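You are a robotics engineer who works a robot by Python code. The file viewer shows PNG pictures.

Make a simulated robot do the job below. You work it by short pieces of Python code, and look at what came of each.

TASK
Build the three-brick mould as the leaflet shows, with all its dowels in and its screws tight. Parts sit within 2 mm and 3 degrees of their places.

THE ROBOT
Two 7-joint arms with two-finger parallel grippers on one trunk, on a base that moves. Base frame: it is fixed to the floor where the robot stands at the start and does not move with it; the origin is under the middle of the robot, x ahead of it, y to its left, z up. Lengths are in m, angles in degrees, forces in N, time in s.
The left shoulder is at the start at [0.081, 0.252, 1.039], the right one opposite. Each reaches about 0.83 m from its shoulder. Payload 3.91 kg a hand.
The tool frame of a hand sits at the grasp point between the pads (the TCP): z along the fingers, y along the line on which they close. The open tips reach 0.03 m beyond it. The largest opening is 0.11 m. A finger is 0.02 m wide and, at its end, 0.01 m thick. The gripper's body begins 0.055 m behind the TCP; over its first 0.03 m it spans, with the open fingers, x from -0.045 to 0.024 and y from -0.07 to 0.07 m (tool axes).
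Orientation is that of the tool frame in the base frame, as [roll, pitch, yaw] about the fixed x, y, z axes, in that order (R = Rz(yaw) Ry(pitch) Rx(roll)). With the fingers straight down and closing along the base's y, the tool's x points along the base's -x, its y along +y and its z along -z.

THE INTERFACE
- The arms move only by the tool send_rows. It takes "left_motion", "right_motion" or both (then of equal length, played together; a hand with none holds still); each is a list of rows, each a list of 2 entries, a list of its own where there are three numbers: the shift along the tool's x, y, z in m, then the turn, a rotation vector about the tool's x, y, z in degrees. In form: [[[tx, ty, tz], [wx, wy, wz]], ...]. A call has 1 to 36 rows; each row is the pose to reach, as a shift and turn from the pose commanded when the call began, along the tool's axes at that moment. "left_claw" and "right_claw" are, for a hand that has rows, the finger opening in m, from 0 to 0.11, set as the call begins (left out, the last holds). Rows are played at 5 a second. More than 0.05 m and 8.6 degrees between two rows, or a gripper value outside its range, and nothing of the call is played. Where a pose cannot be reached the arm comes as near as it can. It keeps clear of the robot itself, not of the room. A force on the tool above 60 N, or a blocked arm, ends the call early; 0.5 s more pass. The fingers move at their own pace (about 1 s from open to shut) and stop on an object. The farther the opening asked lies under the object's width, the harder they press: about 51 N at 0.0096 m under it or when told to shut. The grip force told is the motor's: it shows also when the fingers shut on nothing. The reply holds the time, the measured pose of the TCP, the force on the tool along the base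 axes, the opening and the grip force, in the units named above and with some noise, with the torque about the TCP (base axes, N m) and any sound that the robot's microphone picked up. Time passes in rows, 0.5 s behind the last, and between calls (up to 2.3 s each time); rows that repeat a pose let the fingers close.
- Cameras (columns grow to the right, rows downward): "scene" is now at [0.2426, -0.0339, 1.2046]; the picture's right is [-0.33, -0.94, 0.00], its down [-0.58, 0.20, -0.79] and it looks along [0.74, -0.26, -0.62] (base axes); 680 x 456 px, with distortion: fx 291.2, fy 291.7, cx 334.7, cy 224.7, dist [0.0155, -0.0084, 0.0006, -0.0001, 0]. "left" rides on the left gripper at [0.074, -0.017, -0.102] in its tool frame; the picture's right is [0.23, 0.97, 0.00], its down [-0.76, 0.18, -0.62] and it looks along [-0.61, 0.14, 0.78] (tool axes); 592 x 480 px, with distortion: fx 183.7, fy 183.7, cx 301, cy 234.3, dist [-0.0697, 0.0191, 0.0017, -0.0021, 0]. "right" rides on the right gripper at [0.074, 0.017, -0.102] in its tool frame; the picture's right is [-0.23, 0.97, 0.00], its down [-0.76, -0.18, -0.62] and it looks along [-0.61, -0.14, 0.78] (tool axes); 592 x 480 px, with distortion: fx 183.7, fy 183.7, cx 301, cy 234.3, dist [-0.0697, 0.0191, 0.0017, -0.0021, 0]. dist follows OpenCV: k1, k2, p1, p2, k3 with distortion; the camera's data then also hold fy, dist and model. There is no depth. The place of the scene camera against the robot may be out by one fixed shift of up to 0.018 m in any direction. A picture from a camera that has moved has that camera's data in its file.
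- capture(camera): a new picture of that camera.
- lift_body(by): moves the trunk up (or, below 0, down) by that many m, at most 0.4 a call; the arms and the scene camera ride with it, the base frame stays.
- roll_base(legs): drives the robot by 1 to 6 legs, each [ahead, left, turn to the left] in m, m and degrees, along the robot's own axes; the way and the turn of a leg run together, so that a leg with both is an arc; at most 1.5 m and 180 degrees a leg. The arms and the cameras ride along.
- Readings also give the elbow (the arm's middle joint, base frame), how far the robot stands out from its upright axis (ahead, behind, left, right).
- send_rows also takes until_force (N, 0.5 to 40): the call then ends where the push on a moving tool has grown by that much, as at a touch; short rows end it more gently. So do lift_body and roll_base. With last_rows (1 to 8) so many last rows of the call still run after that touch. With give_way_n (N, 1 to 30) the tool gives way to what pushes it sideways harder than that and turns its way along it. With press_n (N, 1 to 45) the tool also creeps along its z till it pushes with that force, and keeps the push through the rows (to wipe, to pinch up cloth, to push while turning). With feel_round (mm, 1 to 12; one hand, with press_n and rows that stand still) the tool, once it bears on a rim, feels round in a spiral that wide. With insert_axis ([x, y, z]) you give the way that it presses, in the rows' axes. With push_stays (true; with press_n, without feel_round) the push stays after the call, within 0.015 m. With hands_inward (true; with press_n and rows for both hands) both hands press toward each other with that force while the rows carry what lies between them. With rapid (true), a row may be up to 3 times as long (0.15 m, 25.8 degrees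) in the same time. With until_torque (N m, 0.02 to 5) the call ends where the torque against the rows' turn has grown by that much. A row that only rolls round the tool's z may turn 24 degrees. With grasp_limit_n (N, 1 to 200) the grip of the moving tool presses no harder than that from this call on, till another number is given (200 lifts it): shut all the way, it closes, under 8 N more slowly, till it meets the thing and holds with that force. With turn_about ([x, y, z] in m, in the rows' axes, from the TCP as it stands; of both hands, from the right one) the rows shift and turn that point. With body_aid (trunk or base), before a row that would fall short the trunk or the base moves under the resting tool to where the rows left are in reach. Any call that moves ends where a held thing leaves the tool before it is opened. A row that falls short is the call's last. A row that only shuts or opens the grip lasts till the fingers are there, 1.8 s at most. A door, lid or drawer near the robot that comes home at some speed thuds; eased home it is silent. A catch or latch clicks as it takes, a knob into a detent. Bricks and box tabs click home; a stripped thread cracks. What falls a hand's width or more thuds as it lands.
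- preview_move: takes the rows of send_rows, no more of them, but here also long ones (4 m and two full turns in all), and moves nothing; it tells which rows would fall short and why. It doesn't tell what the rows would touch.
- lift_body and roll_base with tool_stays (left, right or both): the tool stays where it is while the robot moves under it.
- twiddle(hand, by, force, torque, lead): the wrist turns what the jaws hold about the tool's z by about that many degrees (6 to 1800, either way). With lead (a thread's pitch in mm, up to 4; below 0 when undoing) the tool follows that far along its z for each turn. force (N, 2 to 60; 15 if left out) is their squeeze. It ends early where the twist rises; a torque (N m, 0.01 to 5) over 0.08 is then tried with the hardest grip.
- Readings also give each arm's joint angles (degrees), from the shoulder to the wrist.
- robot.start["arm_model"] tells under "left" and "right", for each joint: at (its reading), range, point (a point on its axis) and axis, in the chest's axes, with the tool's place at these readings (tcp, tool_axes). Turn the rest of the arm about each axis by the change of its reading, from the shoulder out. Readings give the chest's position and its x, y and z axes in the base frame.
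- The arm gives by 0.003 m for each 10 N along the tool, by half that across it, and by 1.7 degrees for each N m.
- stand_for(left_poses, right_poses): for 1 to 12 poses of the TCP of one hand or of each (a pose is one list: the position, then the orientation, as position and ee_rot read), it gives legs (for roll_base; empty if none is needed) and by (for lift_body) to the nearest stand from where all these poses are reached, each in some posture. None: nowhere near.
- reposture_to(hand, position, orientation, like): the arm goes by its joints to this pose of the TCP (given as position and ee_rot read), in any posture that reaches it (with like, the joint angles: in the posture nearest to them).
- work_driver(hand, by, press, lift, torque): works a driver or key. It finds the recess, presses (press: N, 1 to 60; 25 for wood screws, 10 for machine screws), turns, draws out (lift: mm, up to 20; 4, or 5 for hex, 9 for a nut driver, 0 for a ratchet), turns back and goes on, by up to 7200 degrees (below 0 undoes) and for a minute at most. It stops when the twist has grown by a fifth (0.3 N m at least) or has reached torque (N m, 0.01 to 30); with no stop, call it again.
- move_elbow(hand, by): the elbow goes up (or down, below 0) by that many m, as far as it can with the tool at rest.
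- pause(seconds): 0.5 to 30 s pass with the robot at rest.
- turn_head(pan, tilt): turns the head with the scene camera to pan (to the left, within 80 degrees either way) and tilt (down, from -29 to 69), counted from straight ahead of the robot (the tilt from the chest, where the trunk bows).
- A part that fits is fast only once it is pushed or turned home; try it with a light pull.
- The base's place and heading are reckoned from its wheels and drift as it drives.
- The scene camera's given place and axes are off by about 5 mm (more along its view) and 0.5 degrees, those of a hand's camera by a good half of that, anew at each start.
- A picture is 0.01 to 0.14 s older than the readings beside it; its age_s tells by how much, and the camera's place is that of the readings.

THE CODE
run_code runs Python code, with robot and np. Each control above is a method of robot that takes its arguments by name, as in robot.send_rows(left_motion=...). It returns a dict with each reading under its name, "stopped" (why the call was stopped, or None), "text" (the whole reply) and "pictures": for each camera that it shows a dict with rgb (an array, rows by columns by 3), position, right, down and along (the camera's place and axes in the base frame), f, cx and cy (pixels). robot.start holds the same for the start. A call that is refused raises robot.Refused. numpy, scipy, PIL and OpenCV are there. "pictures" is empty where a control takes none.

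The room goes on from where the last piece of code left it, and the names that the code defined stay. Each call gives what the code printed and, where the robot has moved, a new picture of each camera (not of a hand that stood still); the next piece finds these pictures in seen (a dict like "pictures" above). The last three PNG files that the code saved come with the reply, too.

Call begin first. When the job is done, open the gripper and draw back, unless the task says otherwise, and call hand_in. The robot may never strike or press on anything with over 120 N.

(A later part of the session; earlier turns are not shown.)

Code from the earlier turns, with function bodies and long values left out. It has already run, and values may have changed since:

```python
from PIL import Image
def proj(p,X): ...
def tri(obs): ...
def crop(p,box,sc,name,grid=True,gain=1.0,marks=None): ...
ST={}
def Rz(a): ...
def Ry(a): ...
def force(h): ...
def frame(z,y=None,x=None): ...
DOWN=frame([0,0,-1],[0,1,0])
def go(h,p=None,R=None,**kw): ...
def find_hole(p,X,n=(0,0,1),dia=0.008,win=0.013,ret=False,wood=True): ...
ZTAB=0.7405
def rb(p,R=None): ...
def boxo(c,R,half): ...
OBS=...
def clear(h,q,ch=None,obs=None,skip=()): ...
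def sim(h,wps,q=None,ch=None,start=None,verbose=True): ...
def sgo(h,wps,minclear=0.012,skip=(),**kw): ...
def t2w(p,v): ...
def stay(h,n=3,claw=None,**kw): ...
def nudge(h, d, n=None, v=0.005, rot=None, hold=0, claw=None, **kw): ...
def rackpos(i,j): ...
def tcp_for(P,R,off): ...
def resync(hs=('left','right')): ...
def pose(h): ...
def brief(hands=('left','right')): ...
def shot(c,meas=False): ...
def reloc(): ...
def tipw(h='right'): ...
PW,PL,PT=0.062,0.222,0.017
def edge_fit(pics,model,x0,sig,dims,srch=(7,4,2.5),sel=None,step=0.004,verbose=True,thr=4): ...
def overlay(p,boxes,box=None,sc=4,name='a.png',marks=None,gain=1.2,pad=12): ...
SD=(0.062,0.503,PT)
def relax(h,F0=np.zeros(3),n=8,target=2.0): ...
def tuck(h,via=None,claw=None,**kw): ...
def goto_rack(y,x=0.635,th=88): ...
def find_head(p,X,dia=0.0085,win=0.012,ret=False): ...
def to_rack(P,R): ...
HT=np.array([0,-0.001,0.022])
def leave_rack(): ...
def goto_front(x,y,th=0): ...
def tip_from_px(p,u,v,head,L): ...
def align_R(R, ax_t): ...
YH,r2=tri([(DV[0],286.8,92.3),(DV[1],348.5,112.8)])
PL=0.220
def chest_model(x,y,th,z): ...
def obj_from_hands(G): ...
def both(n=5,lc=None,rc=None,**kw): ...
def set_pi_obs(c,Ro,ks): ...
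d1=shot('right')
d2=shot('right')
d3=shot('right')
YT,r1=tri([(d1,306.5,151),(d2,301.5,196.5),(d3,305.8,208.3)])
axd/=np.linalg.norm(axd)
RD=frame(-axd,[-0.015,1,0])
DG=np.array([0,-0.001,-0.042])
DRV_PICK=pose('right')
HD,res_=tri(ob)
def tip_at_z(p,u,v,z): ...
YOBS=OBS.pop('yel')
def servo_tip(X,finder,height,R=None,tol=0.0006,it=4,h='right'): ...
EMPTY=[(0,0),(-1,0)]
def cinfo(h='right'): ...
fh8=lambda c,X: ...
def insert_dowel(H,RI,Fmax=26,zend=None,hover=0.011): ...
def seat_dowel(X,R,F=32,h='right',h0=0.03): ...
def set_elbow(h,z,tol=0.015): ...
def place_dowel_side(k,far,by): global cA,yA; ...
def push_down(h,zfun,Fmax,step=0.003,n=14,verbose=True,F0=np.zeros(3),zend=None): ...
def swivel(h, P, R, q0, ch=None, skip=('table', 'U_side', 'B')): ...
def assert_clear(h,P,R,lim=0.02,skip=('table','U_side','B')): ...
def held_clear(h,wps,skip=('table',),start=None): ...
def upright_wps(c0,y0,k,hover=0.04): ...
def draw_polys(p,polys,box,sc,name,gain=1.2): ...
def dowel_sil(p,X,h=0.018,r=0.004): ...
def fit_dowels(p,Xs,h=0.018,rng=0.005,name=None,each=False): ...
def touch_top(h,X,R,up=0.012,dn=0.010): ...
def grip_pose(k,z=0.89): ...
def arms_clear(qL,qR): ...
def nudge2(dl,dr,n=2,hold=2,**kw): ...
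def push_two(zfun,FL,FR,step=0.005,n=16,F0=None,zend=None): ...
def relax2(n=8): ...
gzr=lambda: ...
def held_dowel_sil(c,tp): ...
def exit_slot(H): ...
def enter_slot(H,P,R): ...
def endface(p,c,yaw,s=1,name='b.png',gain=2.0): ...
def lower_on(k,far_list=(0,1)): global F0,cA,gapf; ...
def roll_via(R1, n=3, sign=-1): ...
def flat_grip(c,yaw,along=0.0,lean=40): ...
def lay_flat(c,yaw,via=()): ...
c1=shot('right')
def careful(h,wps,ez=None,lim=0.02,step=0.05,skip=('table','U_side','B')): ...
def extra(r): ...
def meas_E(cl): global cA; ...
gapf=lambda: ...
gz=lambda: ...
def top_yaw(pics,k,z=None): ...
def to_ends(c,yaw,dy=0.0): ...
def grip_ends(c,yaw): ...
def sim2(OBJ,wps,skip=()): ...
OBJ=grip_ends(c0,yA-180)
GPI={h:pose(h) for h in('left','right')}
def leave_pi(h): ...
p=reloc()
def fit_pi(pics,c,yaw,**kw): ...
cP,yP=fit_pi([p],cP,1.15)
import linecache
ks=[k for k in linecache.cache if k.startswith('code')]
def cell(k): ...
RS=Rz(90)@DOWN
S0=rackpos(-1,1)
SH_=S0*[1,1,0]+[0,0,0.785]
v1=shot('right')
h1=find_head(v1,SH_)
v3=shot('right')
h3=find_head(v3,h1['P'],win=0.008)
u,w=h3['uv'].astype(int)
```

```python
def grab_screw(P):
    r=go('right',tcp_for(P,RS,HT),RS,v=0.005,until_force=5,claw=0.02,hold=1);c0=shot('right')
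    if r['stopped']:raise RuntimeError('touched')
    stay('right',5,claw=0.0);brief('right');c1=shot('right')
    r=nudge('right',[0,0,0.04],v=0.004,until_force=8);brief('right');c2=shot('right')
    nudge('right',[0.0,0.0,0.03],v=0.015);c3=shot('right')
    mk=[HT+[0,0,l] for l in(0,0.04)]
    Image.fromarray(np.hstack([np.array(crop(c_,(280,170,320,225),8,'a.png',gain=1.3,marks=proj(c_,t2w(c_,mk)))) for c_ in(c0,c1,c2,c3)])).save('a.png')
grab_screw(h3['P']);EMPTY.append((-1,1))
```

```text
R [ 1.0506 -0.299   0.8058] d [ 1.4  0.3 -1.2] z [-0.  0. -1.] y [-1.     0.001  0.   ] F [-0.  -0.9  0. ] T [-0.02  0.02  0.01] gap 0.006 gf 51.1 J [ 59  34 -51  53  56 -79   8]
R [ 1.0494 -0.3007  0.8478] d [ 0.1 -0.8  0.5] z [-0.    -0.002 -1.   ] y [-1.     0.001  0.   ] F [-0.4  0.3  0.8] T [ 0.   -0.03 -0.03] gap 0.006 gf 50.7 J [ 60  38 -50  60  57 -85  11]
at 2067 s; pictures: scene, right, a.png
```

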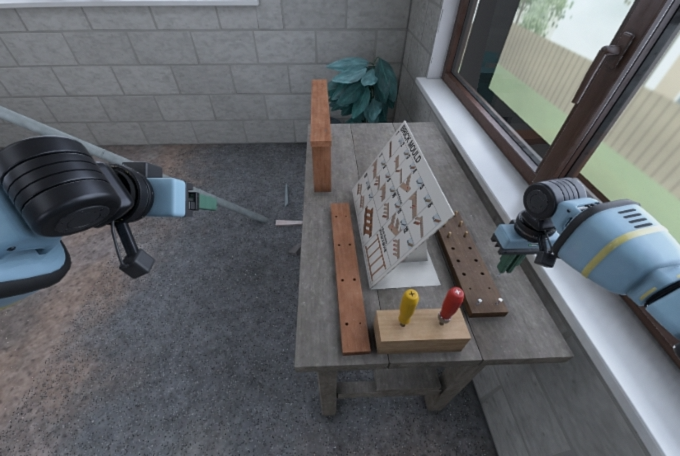

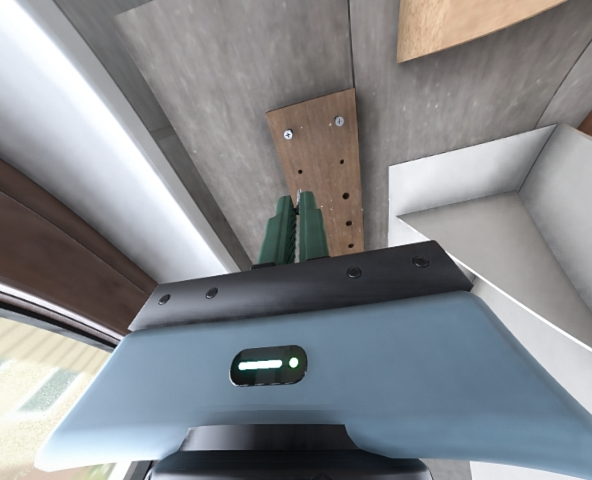

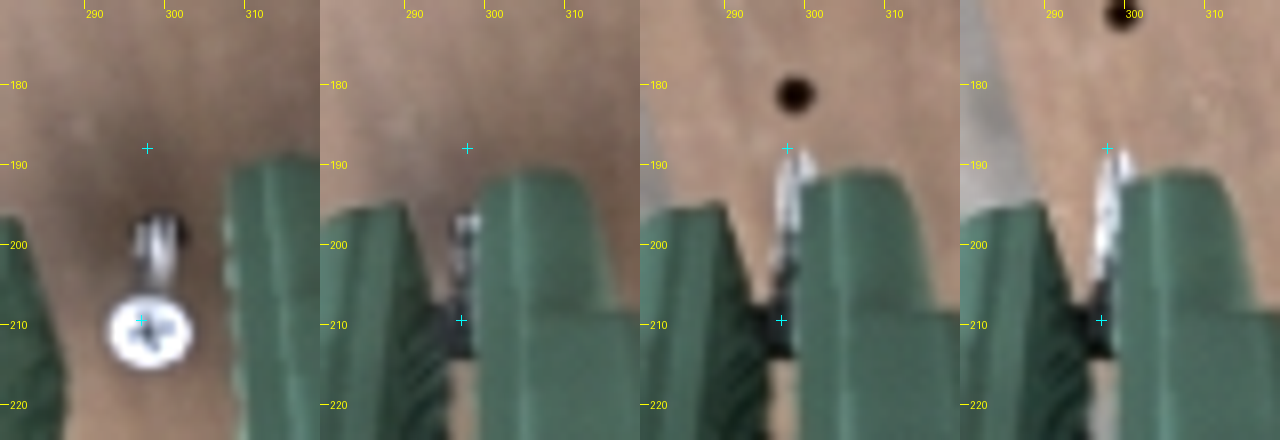

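```python
leave_rack();p=goto_front(0.225,0.40)
cP,yP=fit_pi([p],cP,yP);set_pi_obs(cP,Rz(yP)@Ry(180),[0,1,2,3])
ZS=ZTAB+PL+PT;HS=cP+Rz(yP)@[0.016,0.186,PT/2];print(HS)
def steady_pose(c,yaw,sg=1,lean=80):
    R=Rz(yaw-90*sg)@Ry(-lean)@DOWN;return tcp_for(c+Rz(yaw)@[0,sg*0.228,0],R,[0,0,0.015]),R
PLs,RLs=steady_pose(cP,yP)
wl=[([PLs[0],PLs[1]+0.12,1.07],Rz(-90)@Ry(-35)@DOWN),(PLs+[0,0.08,0.005],RLs),(PLs,RLs)]
qL,_,_=sim('left',wl)
for yw in(0,30,60):
    Rr=Rz(yw)@DOWN;wr=[([0.66,0.32,1.14],Rz(yw/2)@Ry(-25)@DOWN),(HS+[0,0,0.10],Rr),(HS+[0,0,0.043],Rr)]
    qR,_,_=sim('right',wr);print(arms_clear(qL,qR))
```

```text
reloc shift [20.3 -5.7] rot -1.45 inl 12 / 12 med 0.20
at [ 0.2407  0.3925 -1.435 ]
edge fit [0.6105 0.3302 1.3778] n 402 med 0.12
[0.622  0.5165 0.9775]
sim left err 0.0000 margin 11 clear (0.035, 'P_side', 'body') q [ 25.  60. -39. 107. 140. -51. -95.]
sim right err 0.0000 margin 1 clear (0.088, 'P_side', 'body') q [  80.  -11.  -74.   80.   66. -105.   83.]
(0.072, 'body', 'body')
sim right err 0.0000 margin 1 clear (0.088, 'P_side', 'body') q [  79.  -11.  -72.   80.   64. -107.   53.]
(0.071, 'body', 'body')
sim right err 0.0000 margin 2 clear (0.088, 'P_side', 'body') q [  79.  -11.  -72.   80.   64. -107.   23.]
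(0.083, 'body', 'body')
at 2085 s; pictures: scene, right, left
```

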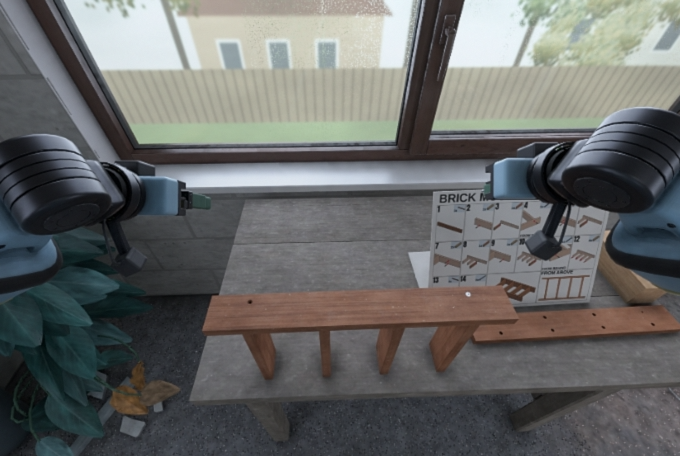

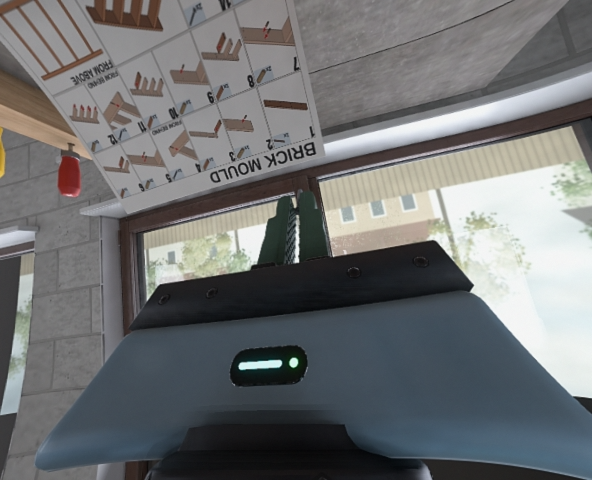

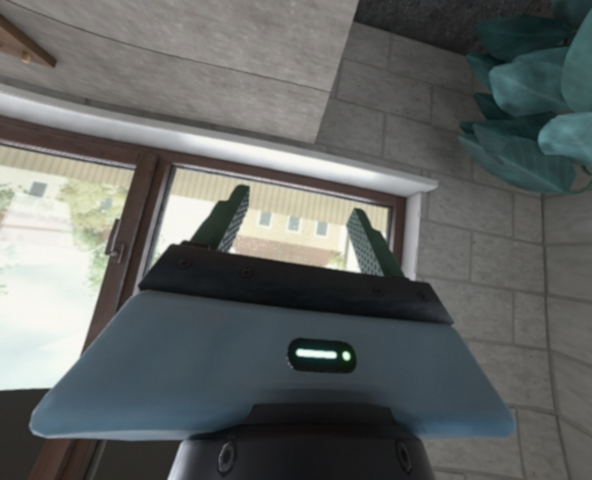

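```python
def steady(h,c,yaw,lean=80):
    sg=1 if h=='left' else -1;P,R=steady_pose(c,yaw,sg,lean)
    sgo(h,[([P[0],P[1]+sg*0.12,c[2]+0.10],Rz(-90*sg)@Ry(-35)@DOWN),(P+[0,sg*0.07,0.004],R)],claw=0.09,hold=1,minclear=0.02)
    go(h,P+[0,sg*0.02,0],R,v=0.012,hold=1)
    cam=shot(h);md=lambda x:(np.array([x[0],x[1],c[2]]),Rz(x[2]))
    x=edge_fit([cam],md,[c[0],c[1],yaw],[0.004,0.003,0.2],SD,srch=(5,3,2),sel=lambda Q:Q[1]*sg>0.2);c2=md(x)[0]
    P,R=steady_pose(c2,x[2],sg,lean);r=go(h,P,R,v=0.005,until_force=3,hold=2)
    if r['stopped']:raise RuntimeError('touched')
    stay(h,7,claw=0.04);brief(h)
    F=force(h)
    if np.linalg.norm(F)>2.5:relax(h,target=0.5);brief(h)
steady('left',cP,yP)
sgo('right',[([0.68,0.25,1.16],Rz(15)@Ry(-25)@DOWN)]);set_elbow('right',1.27)
RI=Rz(30)@DOWN
sgo('right',[(HS+[0,0,0.10],RI)],hold=1);cinfo()
cr=shot('right');f=find_hole(cr,HS,dia=0.007,win=0.012);print(f)
crop(cr,(275,155,325,215),12,'a.png',marks=proj(cr,[HS]))
```

```text
edge fit [0.6101 0.3271 1.3441] n 39 med 0.49
L [0.6036 0.5713 0.9738] d [-0.8  1.4  2.2] z [ 0.025 -0.985 -0.17 ] y [ 1.     0.026 -0.004] F [-0.4 -0.1  0. ] T [ 0.   -0.01  0.  ] gap 0.0616 gf 50.7 J [ 24  58 -36 108 137 -52 -92]
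clear (0.147, 'P_side', 'body') [0.58 0.21 1.24] [ 99.  -9. -84.  80.  88. -96.  57.]
{'uv': array([300.2589, 172.2591]), 'P': array([0.6203, 0.5172, 0.9775]), 'd': np.float64(0.0073301233814871), 'dist': np.float64(0.21783880475472006), 'ca': np.float64(0.9414561531632587), 'im': None}
at 2100 s; pictures: scene, right, left, a.png
```

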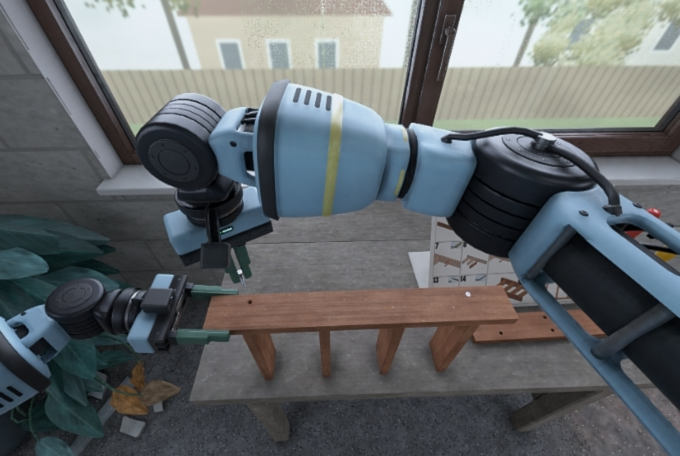

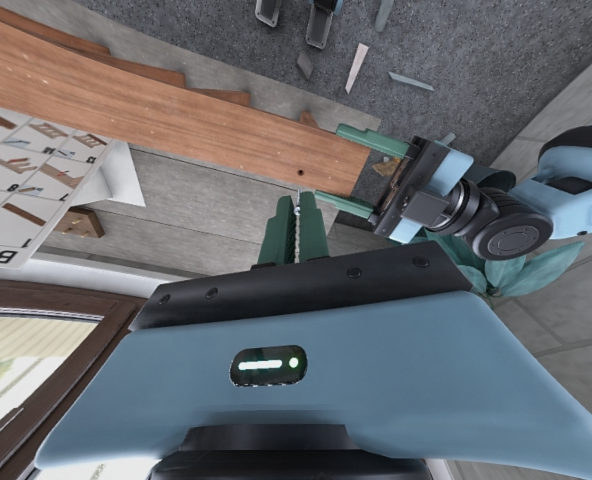

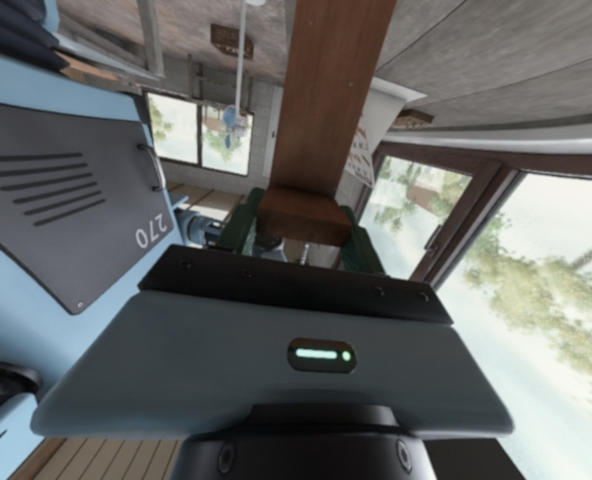

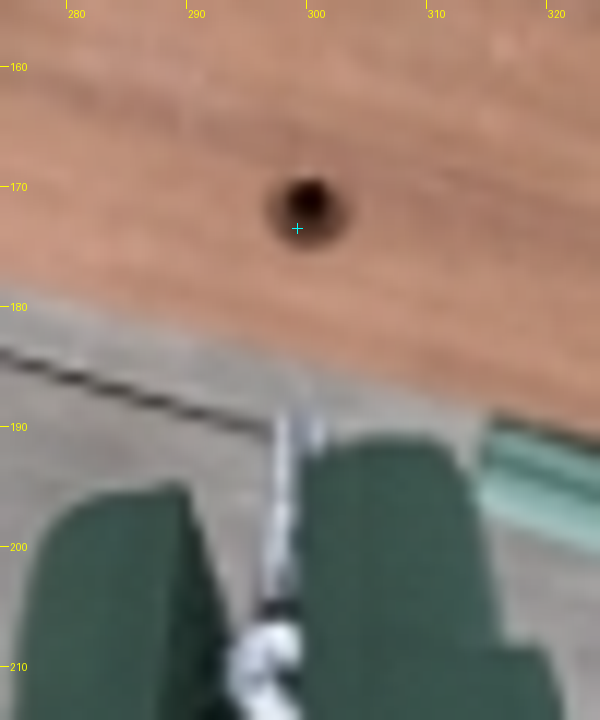

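```python
tip=tip_from_px(cr,299.5,188.8,HT,0.040);print(tip)
RI=align_R(Rz(30)@DOWN,tip-HT)
fsc=lambda c,X:find_hole(c,X,dia=0.007,win=0.010,wood=False)
HS,c=servo_tip(f['P'],fsc,0.014,R=RI,tol=0.0005)
sc=shot('scene');u,v=proj(sc,HS)[0].astype(int)
a=crop(c,(280,165,320,205),11,'a.png',marks=proj(c,[HS,t2w(c,tip)]));b=crop(sc,(u-20,v-30,u+20,v+10),11,'a.png',marks=proj(sc,[HS,t2w(c,tip),t2w(c,HT)]),gain=1.3)
nudge('right',[0,0,-0.038],n=36,until_force=3);print('tip',(tipw()-HS)*1000);brief()
cr=shot('right');c_=crop(cr,(280,175,320,215),11,'a.png')
Image.fromarray(np.hstack([np.array(i) for i in(a,b,c_)])).save('a.png')
```

```text
[-0.001   0.0003  0.062 ]
servo [[-0.8, -0.8], [0.6, 0.1], [0.0, 0.4]]
tip [ 1.3598 -0.4979 -6.4428]
L [0.6035 0.5712 0.9738] d [-0.9  1.4  2.2] z [ 0.025 -0.985 -0.17 ] y [ 1.     0.026 -0.004] F [-1.  -0.8  0.3] T [ 0.   -0.01  0.06] gap 0.0616 gf 51.6 J [ 24  58 -36 107 137 -53 -92]
R [0.6211 0.5183 1.033 ] d [0. 0. 0.] z [-0.007 -0.044 -0.999] y [-0.495  0.868 -0.035] F [-1.3 -0.5  0.1] T [-0.03  0.02  0.01] gap 0.006 gf 51.3 J [ 95 -10 -88  78  84 -94  57]
at 2106 s; pictures: scene, right, a.png
```

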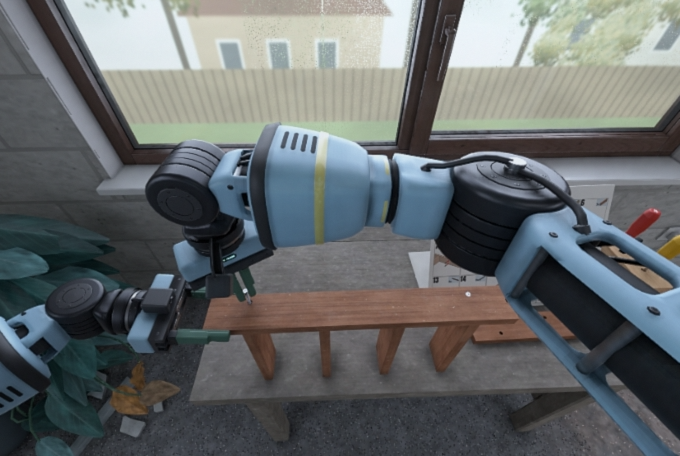

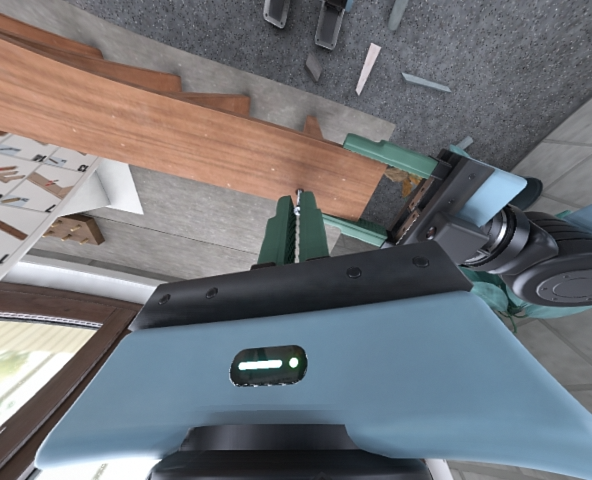

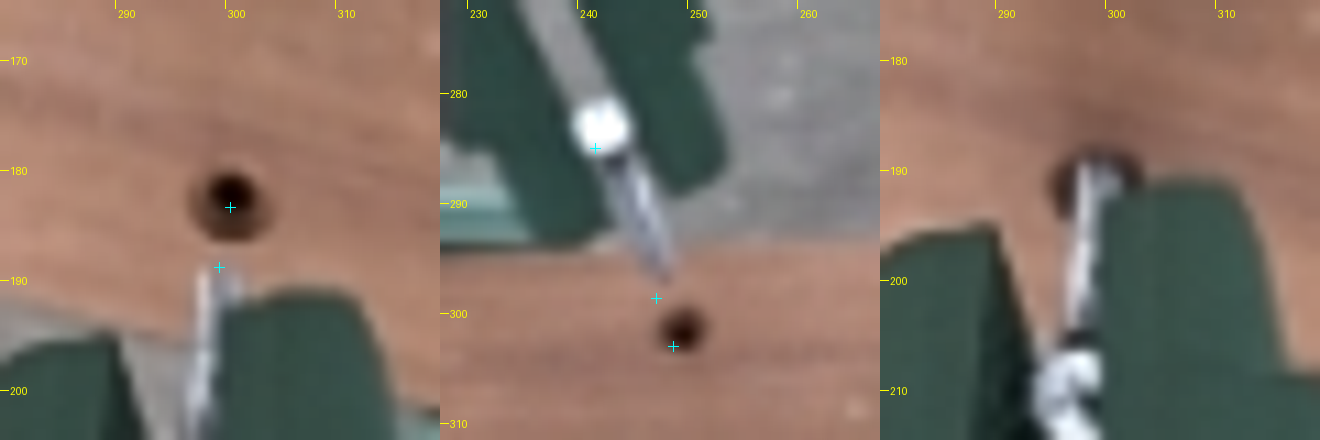

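```python
for i in range(4):
    F=force('right');e=(HS-tipw())*[1,1,0]
    nudge('right',e*0.7+[0,0,0.0006],n=1,hold=2)
    r=nudge('right',[0,0,-0.016],n=16,until_force=3.5);d=(tipw()-HS)*1000;print(np.round(d,1),force('right'),r['stopped'] is not None)
    if d[2]<-16.5:break
cr=shot('right');sc=shot('scene');u,v=proj(sc,HS)[0].astype(int)
Image.fromarray(np.hstack([np.array(crop(cr,(280,175,320,215),11,'a.png')),np.array(crop(sc,(u-20,v-30,u+20,v+10),11,'a.png',gain=1.3))])).save('a.png')
```

```text
[-0.  -0.6 -6.7] [ 0.261  -1.0732 -0.7   ] True
[ 0.2  0.7 -5.2] [-0.0623 -0.127   0.2   ] True
[  1.2  -1.1 -19.8] [-0.4779  0.4708  1.5   ] False
at 2114 s; pictures: scene, right, a.png
```

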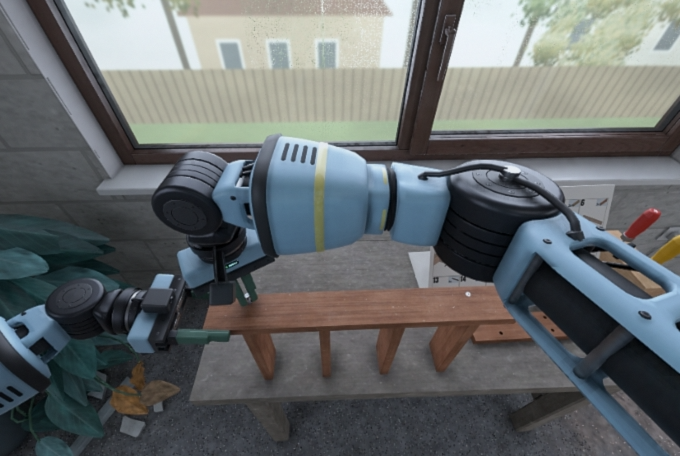

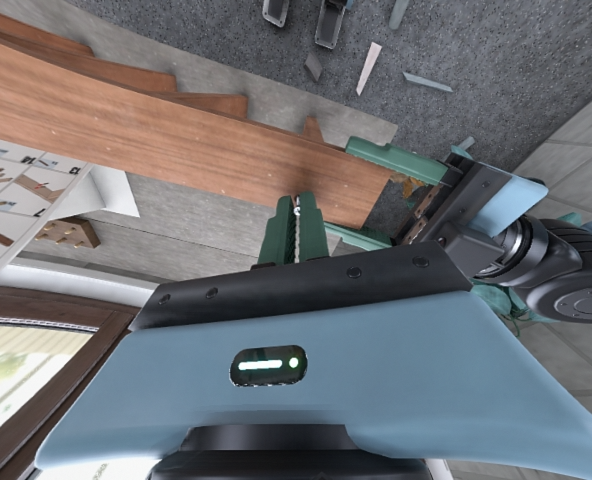

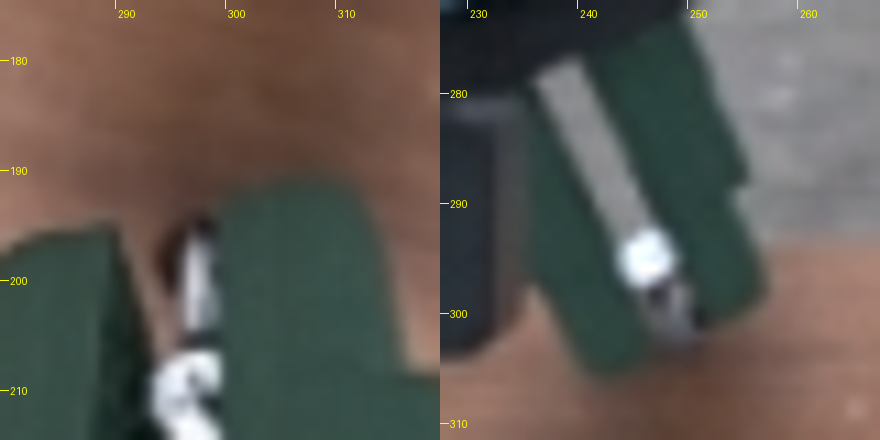

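```python
r=nudge('right',[0,0,-0.004],n=6,until_force=2.5);print(np.round((tipw()-HS)*1000,1),r['stopped'] is not None)
def release_screw(Rv):
    global HD
    stay('right',4,claw=0.025);nudge('right',[0,0,0.035],v=0.01)
    X=HS+[0,0,0.021]
    go('right',X+Rv@[-0.06,0,0]+[0,0,0.055],Rv,hold=2);v1=shot('right');h1=find_head(v1,X,win=0.009)
    go('right',X+[0,0,0.045],Rv,hold=2);v3=shot('right');h3=find_head(v3,X,win=0.009)
    HD,res_=tri([(v1,*h1['uv']),(v3,*h3['uv'])]);print(h1['P'],h3['P'],HD,res_,'height %.1f'%((HD[2]-ZS)*1000),HS)
    u,w=h3['uv'].astype(int);crop(v3,(u-25,w-30,u+25,w+20),9,'a.png',marks=[h3['uv']])
    OBS['scr']=boxo(HD-[0,0,0.01],np.eye(3),[0.005,0.005,0.011])
release_screw(Rz(30)@DOWN)
```

```text
[  1.   -1.  -20.1] True
[0.6215 0.5172 0.9985] [0.6214 0.517  0.9985] [0.6215 0.5171 0.9982] [array([-0.12,  0.03]), array([ 0.11, -0.02])] height 20.7 [0.6201 0.5168 0.9775]
at 2120 s; pictures: scene, right, a.png
```

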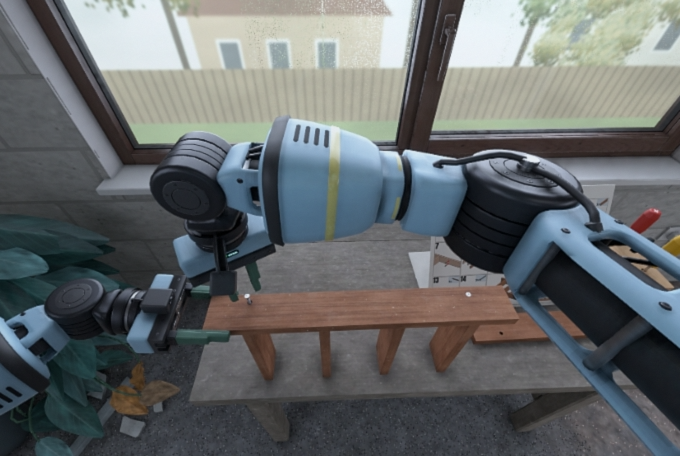

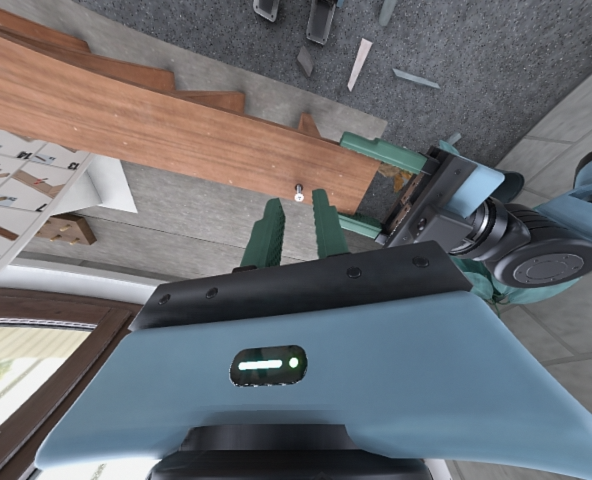

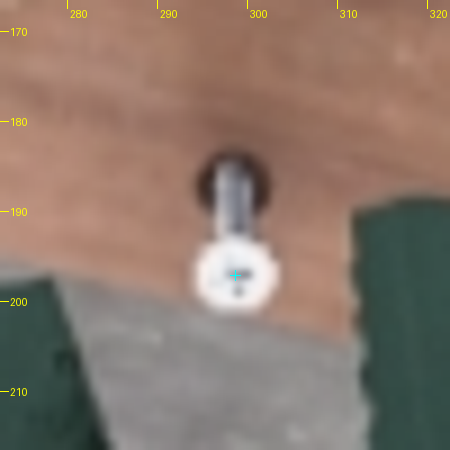

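```python
def unsteady(h):
    sg=1 if h=='left' else -1
    relax(h,target=0.5);stay(h,6,claw=0.09);resync([h]);p,R=pose(h)
    go(h,p+[0,sg*0.07,0.004],R,v=0.012)
    tuck(h,via=[([p[0],p[1]+sg*0.12,p[2]+0.11],Rz(-90*sg)@Ry(-35)@DOWN)],claw=0.085 if h=='left' else 0.03);set_elbow(h,1.12)
tuck('right',via=[(HS+[0.02,-0.03,0.14],Rz(20)@Ry(-10)@DOWN),([0.70,0.25,1.16],Ry(-35)@DOWN)],claw=0.06);set_elbow('right',1.12)
unsteady('left')
for yy in(0.3,0.2,0.1,0.0):
    ch=chest_model(0.235,yy,0,1.25);print(clear('left',ST['left_joint angles'],ch),clear('right',ST['right_joint angles'],ch))
p=goto_front(0.235,0.0)
def view_driver():
    global d1,d2,d3
    sgo('right',[([0.74,-0.33,1.08],Ry(-20)@DOWN),([0.82,-0.43,1.03],DOWN)],claw=0.06,hold=2);d1=shot('right')
    sgo('right',[([0.79,-0.44,1.0],Rz(70)@DOWN)],hold=2);d3=shot('right')
    sgo('right',[([0.79,-0.418,0.99],DOWN)],hold=2);d2=shot('right')
    ims=[]
    for v in(d1,d2,d3):
        u,w=proj(v,YT)[0].astype(int);ims.append(np.array(crop(v,(u-30,w-60,u+30,w+25),8,'a.png',marks=proj(v,[YT,YH]))));print(proj(v,YT))
    Image.fromarray(np.hstack(ims)).save('a.png')
view_driver()
```

```text
(0.115, 'scr', 'cam') (0.132, 'P_side', 'cam')
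(0.127, 'P_side', 'cam') (0.171, 'P_side', 'cam')
(0.127, 'P_side', 'cam') (0.238, 'P_side', 'body')
(0.127, 'P_side', 'cam') (0.25, 'yel', 'body')
reloc shift [ 2.8 -4.8] rot 0.17 inl 18 / 18 med 0.10
at [ 0.2434 -0.0105 -0.0689]
[[306.6358 151.5247]]
[[302.0491 197.4331]]
[[306.7632 207.0083]]
at 2145 s; pictures: scene, right, left, a.png
```

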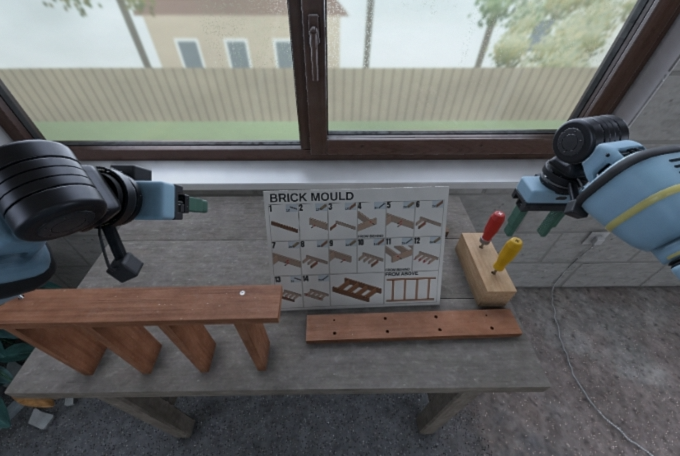

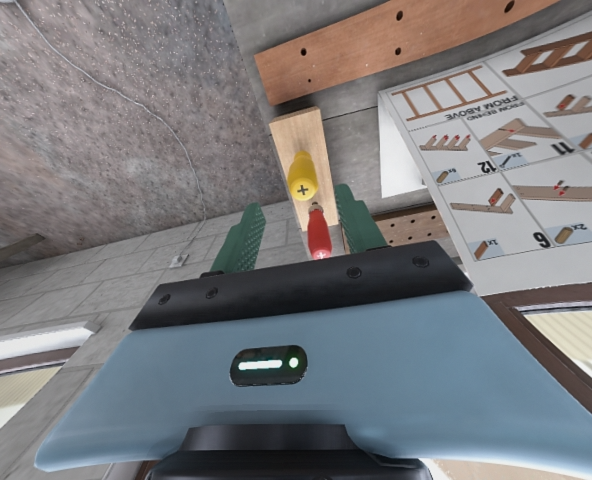

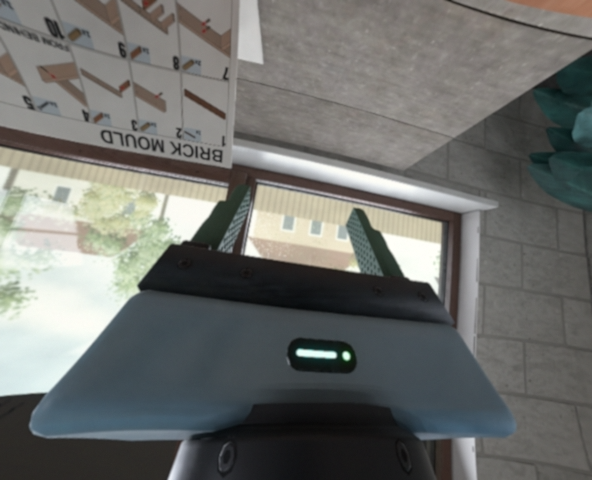

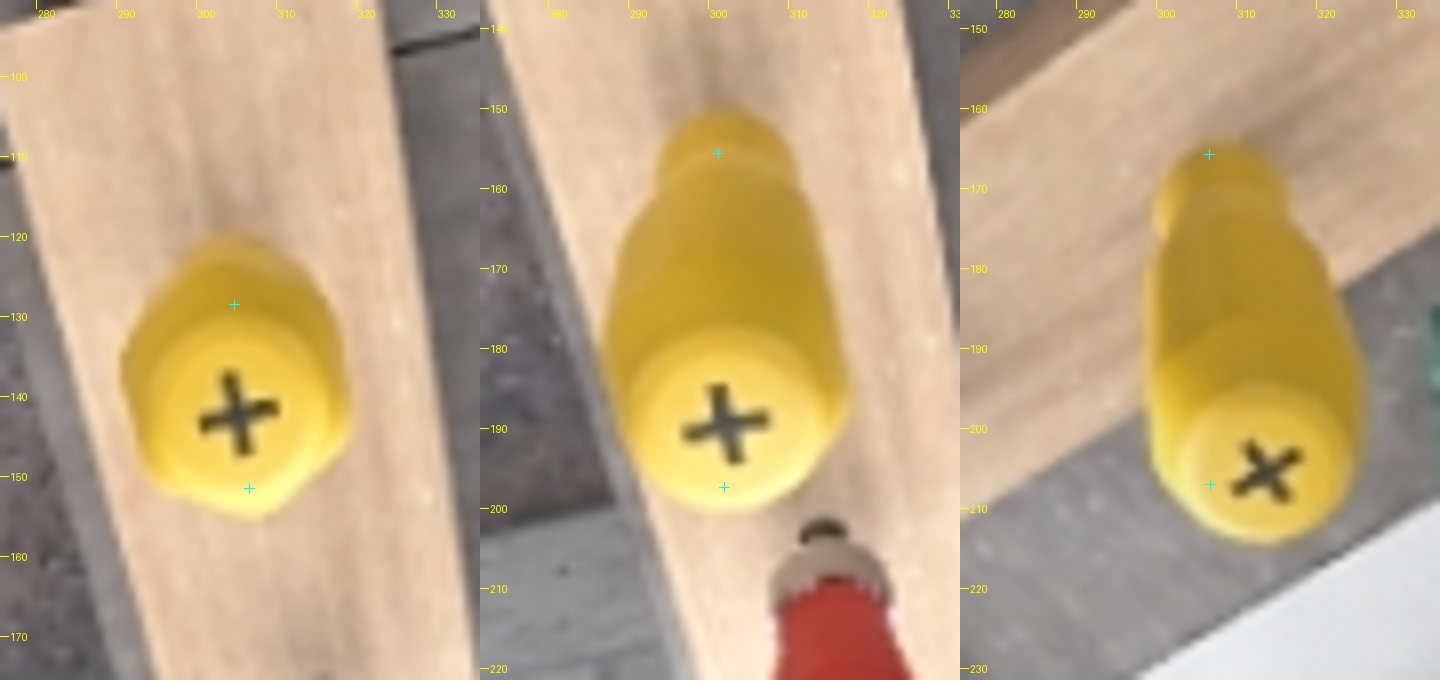

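```python
YT,r1=tri([(d1,305.3,142.3),(d2,302.2,189.5),(d3,313.7,205.4)]);print(YT,r1,YH)
def grab_driver():
    global axd,RD,YOBS,DRV_PICK,c1
    axd=(YT-np.array([YH[0],YH[1],YH[2]]));axd/=np.linalg.norm(axd);print(axd)
    RD=frame(-axd,[-0.015,1,0]);YOBS=OBS.pop('yel')
    sgo('right',[(tcp_for(YT+axd*0.085,RD,DG),RD)],claw=0.055,hold=1)
    r=go('right',tcp_for(YT,RD,DG),RD,v=0.005,until_force=5);brief('right');c0=shot('right')
    if r['stopped']:raise RuntimeError('touched')
    stay('right',6,claw=0.0);brief('right');DRV_PICK=pose('right')
    go('right',DRV_PICK[0]+axd*0.085,RD,v=0.005,until_force=8);brief('right');c1=shot('right')
    Image.fromarray(np.hstack([np.array(crop(c_,(255,130,345,265),6,'a.png',marks=proj(c_,t2w(c_,[[0,-0.001,z_] for z_ in(0.065,0.1,0.13,0.147)])))) for c_ in(c0,c1)])).save('a.png')
grab_driver()
```

```text
[ 0.788  -0.4155  0.9369] [array([0.95, 0.71]), array([-0.74,  0.32]), array([ 0.73, -0.6 ])] [ 0.7931 -0.4167  0.8081]
[-0.0396  0.0094  0.9992]
R [ 0.7914 -0.4143  0.8972] d [1.1 0.3 1.3] z [ 0.04  -0.008 -0.999] y [-0.018  1.    -0.009] F [-0.8 -0.3  0. ] T [ 0.02  0.01 -0.02] gap 0.0552 gf 0.1 J [ 62  40 -46  64  56 -89  12]
R [ 0.7917 -0.4159  0.8957] d [ 1.4 -1.2 -0.2] z [ 0.042 -0.003 -0.999] y [-0.018  1.    -0.003] F [-0.8  1.3  1.1] T [0.07 0.   0.03] gap 0.0269 gf 51.4 J [ 62  40 -46  64  57 -89  12]
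R [ 0.7858 -0.4135  0.9804] d [-0.7  0.2 -0.2] z [ 0.044 -0.012 -0.999] y [-0.012  1.    -0.012] F [-1.2 -0.3 -0.7] T [0.03 0.02 0.02] gap 0.0269 gf 51.2 J [  67   43  -44   73   59 -100   15]
at 2156 s; pictures: scene, right, a.png
```

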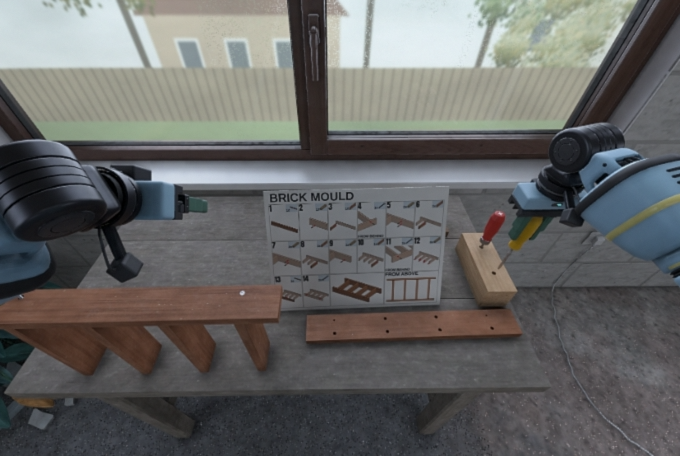

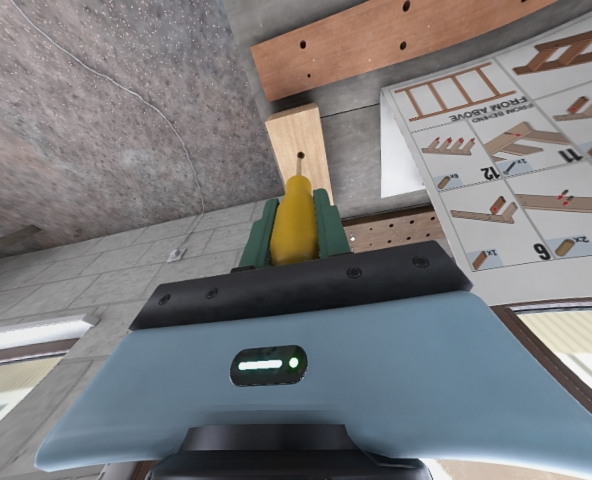

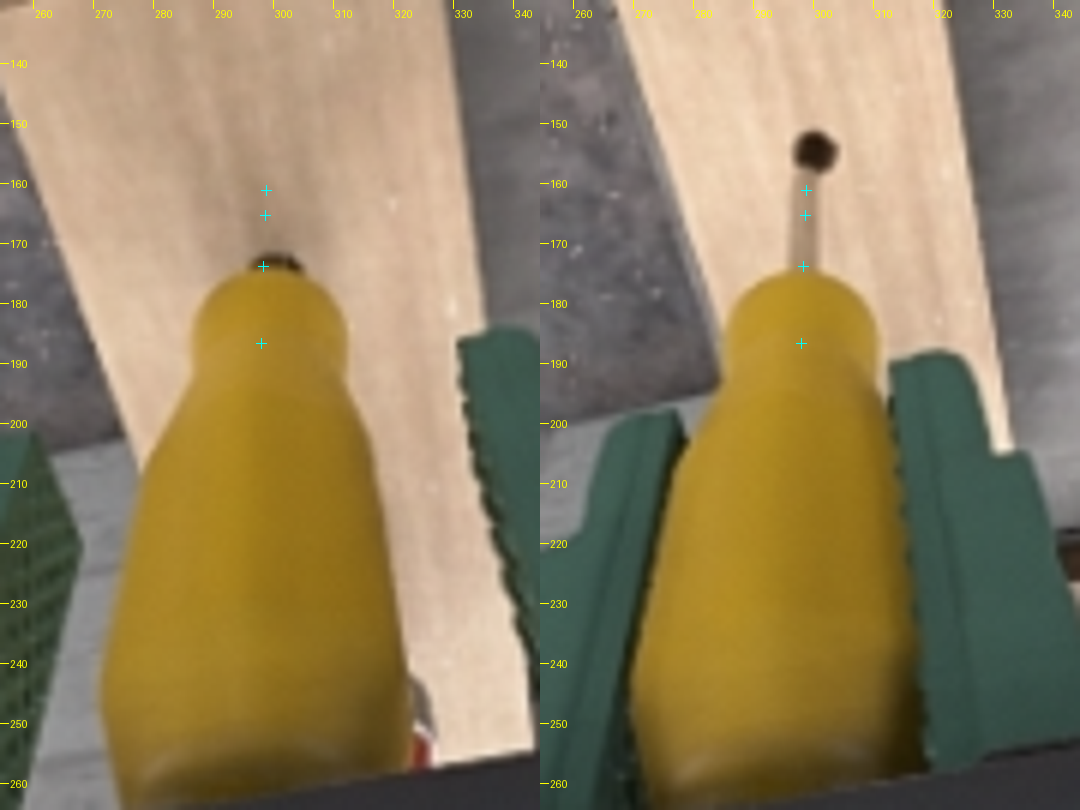

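```python
tip=np.array([0,-0.0003,0.147])
sgo('right',[([0.77,-0.41,1.10],Ry(-5)@DOWN),([0.66,-0.25,1.2],Ry(-10)@DOWN)]);set_elbow('right',1.24)
sgo('right',[([0.60,-0.12,1.2],DOWN)],hold=2)
sgo('left',[([0.62,0.12,1.16],Rz(-60)@Ry(-50)@DOWN),([0.60,-0.02,1.14],Rz(-90)@Ry(-75)@DOWN)],hold=2);print(arms_clear(ST['left_joint angles'],ST['right_joint angles']))
cr=shot('right');cl=shot('left');sc=shot('scene');mk=t2w(cr,[[0,-0.0003,z_] for z_ in(0.065,0.1,0.147)])
ims=[]
for v,s in((cr,9),(cl,9),(sc,9)):
    u,w=proj(v,mk[2])[0].astype(int);ims.append(np.array(crop(v,(u-25,w-35,u+25,w+35),s,'a.png',marks=proj(v,mk),gain=1.2)));print(proj(v,mk[2]))
Image.fromarray(np.hstack(ims)).save('a.png')
```

```text
(0.103, 'body', 'body')
[[299.3866 161.1955]]
[[311.9422 118.7574]]
[[405.4235 283.7591]]
at 2165 s; pictures: scene, right, left, a.png
```

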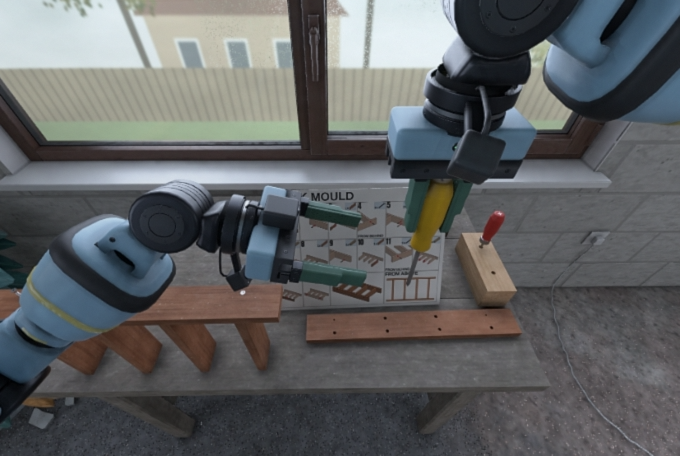

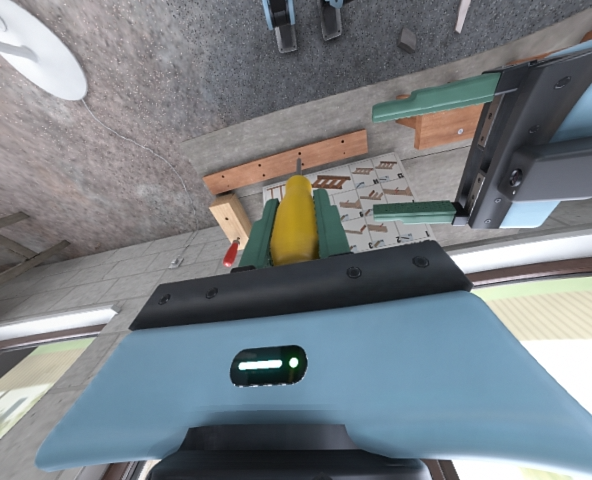

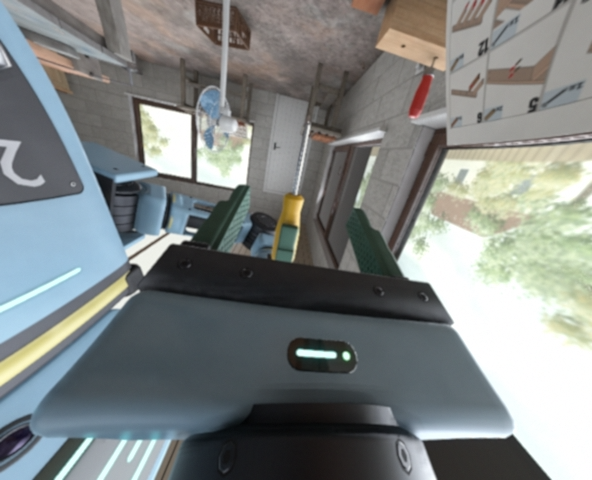

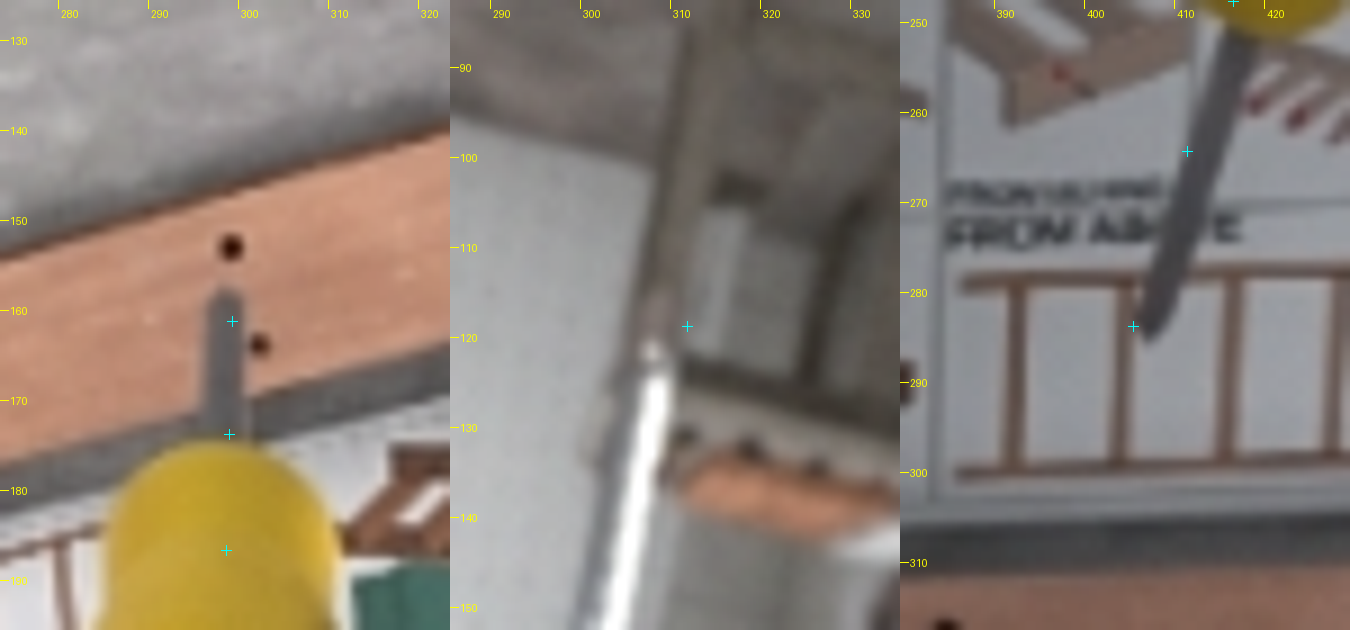

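```python
Tw,res_=tri([(cr,298.6,157.8),(cl,309.3,114.8)]);print(cr['tR'].T@(Tw-cr['tp']),res_)
Tw,res_=tri([(cr,298.6,157.8),(sc,407.2,285.6)]);print(cr['tR'].T@(Tw-cr['tp']),res_)
print(tip_at_z(cr,298.6,157.8,0.148),tip_at_z(cr,299.0,162.9,0.147))
mk=t2w(cr,[[0,-0.0003,z_] for z_ in(-0.02,0,0.03,0.065,0.1,0.147)])
crop(cl,(260,100,330,270),6,'a.png',marks=proj(cl,mk),gain=1.3)
```

```text
[ 0.0037 -0.0005  0.1501] [array([0.01, 0.05]), array([-0.05, -0.03])]
[ 0.0063 -0.0003  0.1416] [array([-0.42, -0.13]), array([-0.37, -0.18])]
[ 0.0043 -0.0004  0.148 ] [-0.0021 -0.0013  0.147 ]
at 2165 s; pictures: a.png
```

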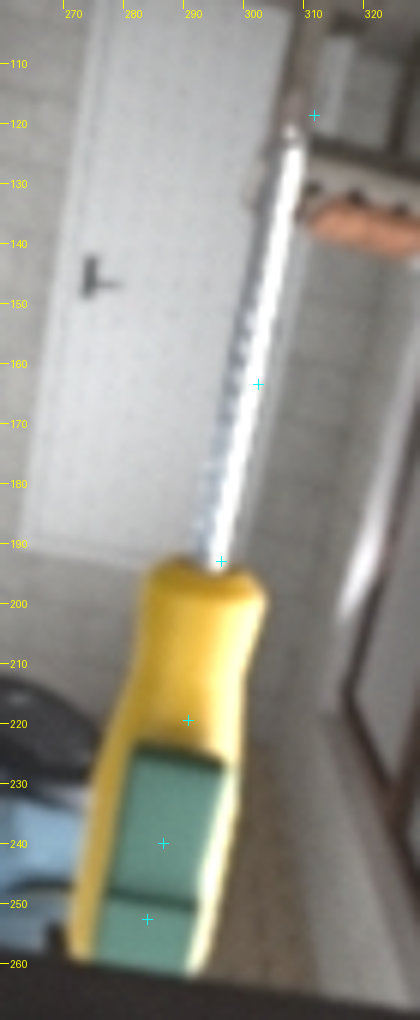

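```python
tip=np.array([0.004,-0.0004,0.149])
tuck('left',via=[([0.62,0.12,1.16],Rz(-60)@Ry(-50)@DOWN)]);set_elbow('left',1.12)
sgo('right',[(rb([0.42,-0.22,1.23]),Ry(-15)@DOWN)]);cinfo()
p=goto_front(0.225,0.40)
cP,yP=fit_pi([p],cP,yP);set_pi_obs(cP,Rz(yP)@Ry(180),[0,1,2,3])
steady('left',cP,yP)
set_elbow('right',1.33);cinfo()
TPt=cP+Rz(yP)@[0.0,0.16,PT/2]
sgo('right',[(tcp_for(TPt+[0,0,0.05],DOWN,tip),DOWN),(tcp_for(TPt+[0,0,0.012],DOWN,tip),DOWN)],hold=2);cinfo()
r=nudge('right',[0,0,-0.02],n=20,until_force=2.5);stay('right',2);print(r['stopped'] is not None,'tip height at touch',(tipw()[2]-ZS)*1000);L=tip[2]+(tipw()[2]-ZS)
nudge('right',[0,0,0.04],v=0.01,hold=1);cr=shot('right');print(L,tip_at_z(cr,298.6,157.8,L))
crop(cr,(270,130,350,185),9,'a.png',marks=proj(cr,[HD]))
```

```text
clear (0.353, 'leaf', 'body') [ 0.48 -0.5   1.32] [117.  49. -80. 114.  96. -99.  65.]
reloc shift [0.2 3.2] rot -0.19 inl 17 / 17 med 0.18
at [ 0.2179  0.4136 -0.0596]
edge fit [0.6099 0.3303 1.5383] n 404 med 0.15
edge fit [0.6092 0.3289 1.5369] n 53 med 0.53
L [0.6039 0.5727 0.9717] d [1.2 1.1 0.1] z [ 0.02  -0.986 -0.163] y [1.    0.02  0.002] F [-0.1  0.2 -1. ] T [-0.42 -0.12 -0.17] gap 0.0618 gf 51.0 J [ 28  49 -36 102 130 -57 -87]
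clear (0.297, 'P_side', 'body') [ 0.46 -0.07  1.32] [117.  49. -80. 114.  95. -99.  65.]
clear (0.185, 'scr', 'body') [0.56 0.19 1.3 ] [110.   1. -87.  87.  99. -93.  87.]
True tip height at touch 0.7932456264561072
0.1497932456264561 [ 0.0038 -0.0005  0.1498]
at 2192 s; pictures: scene, right, left, a.png
```

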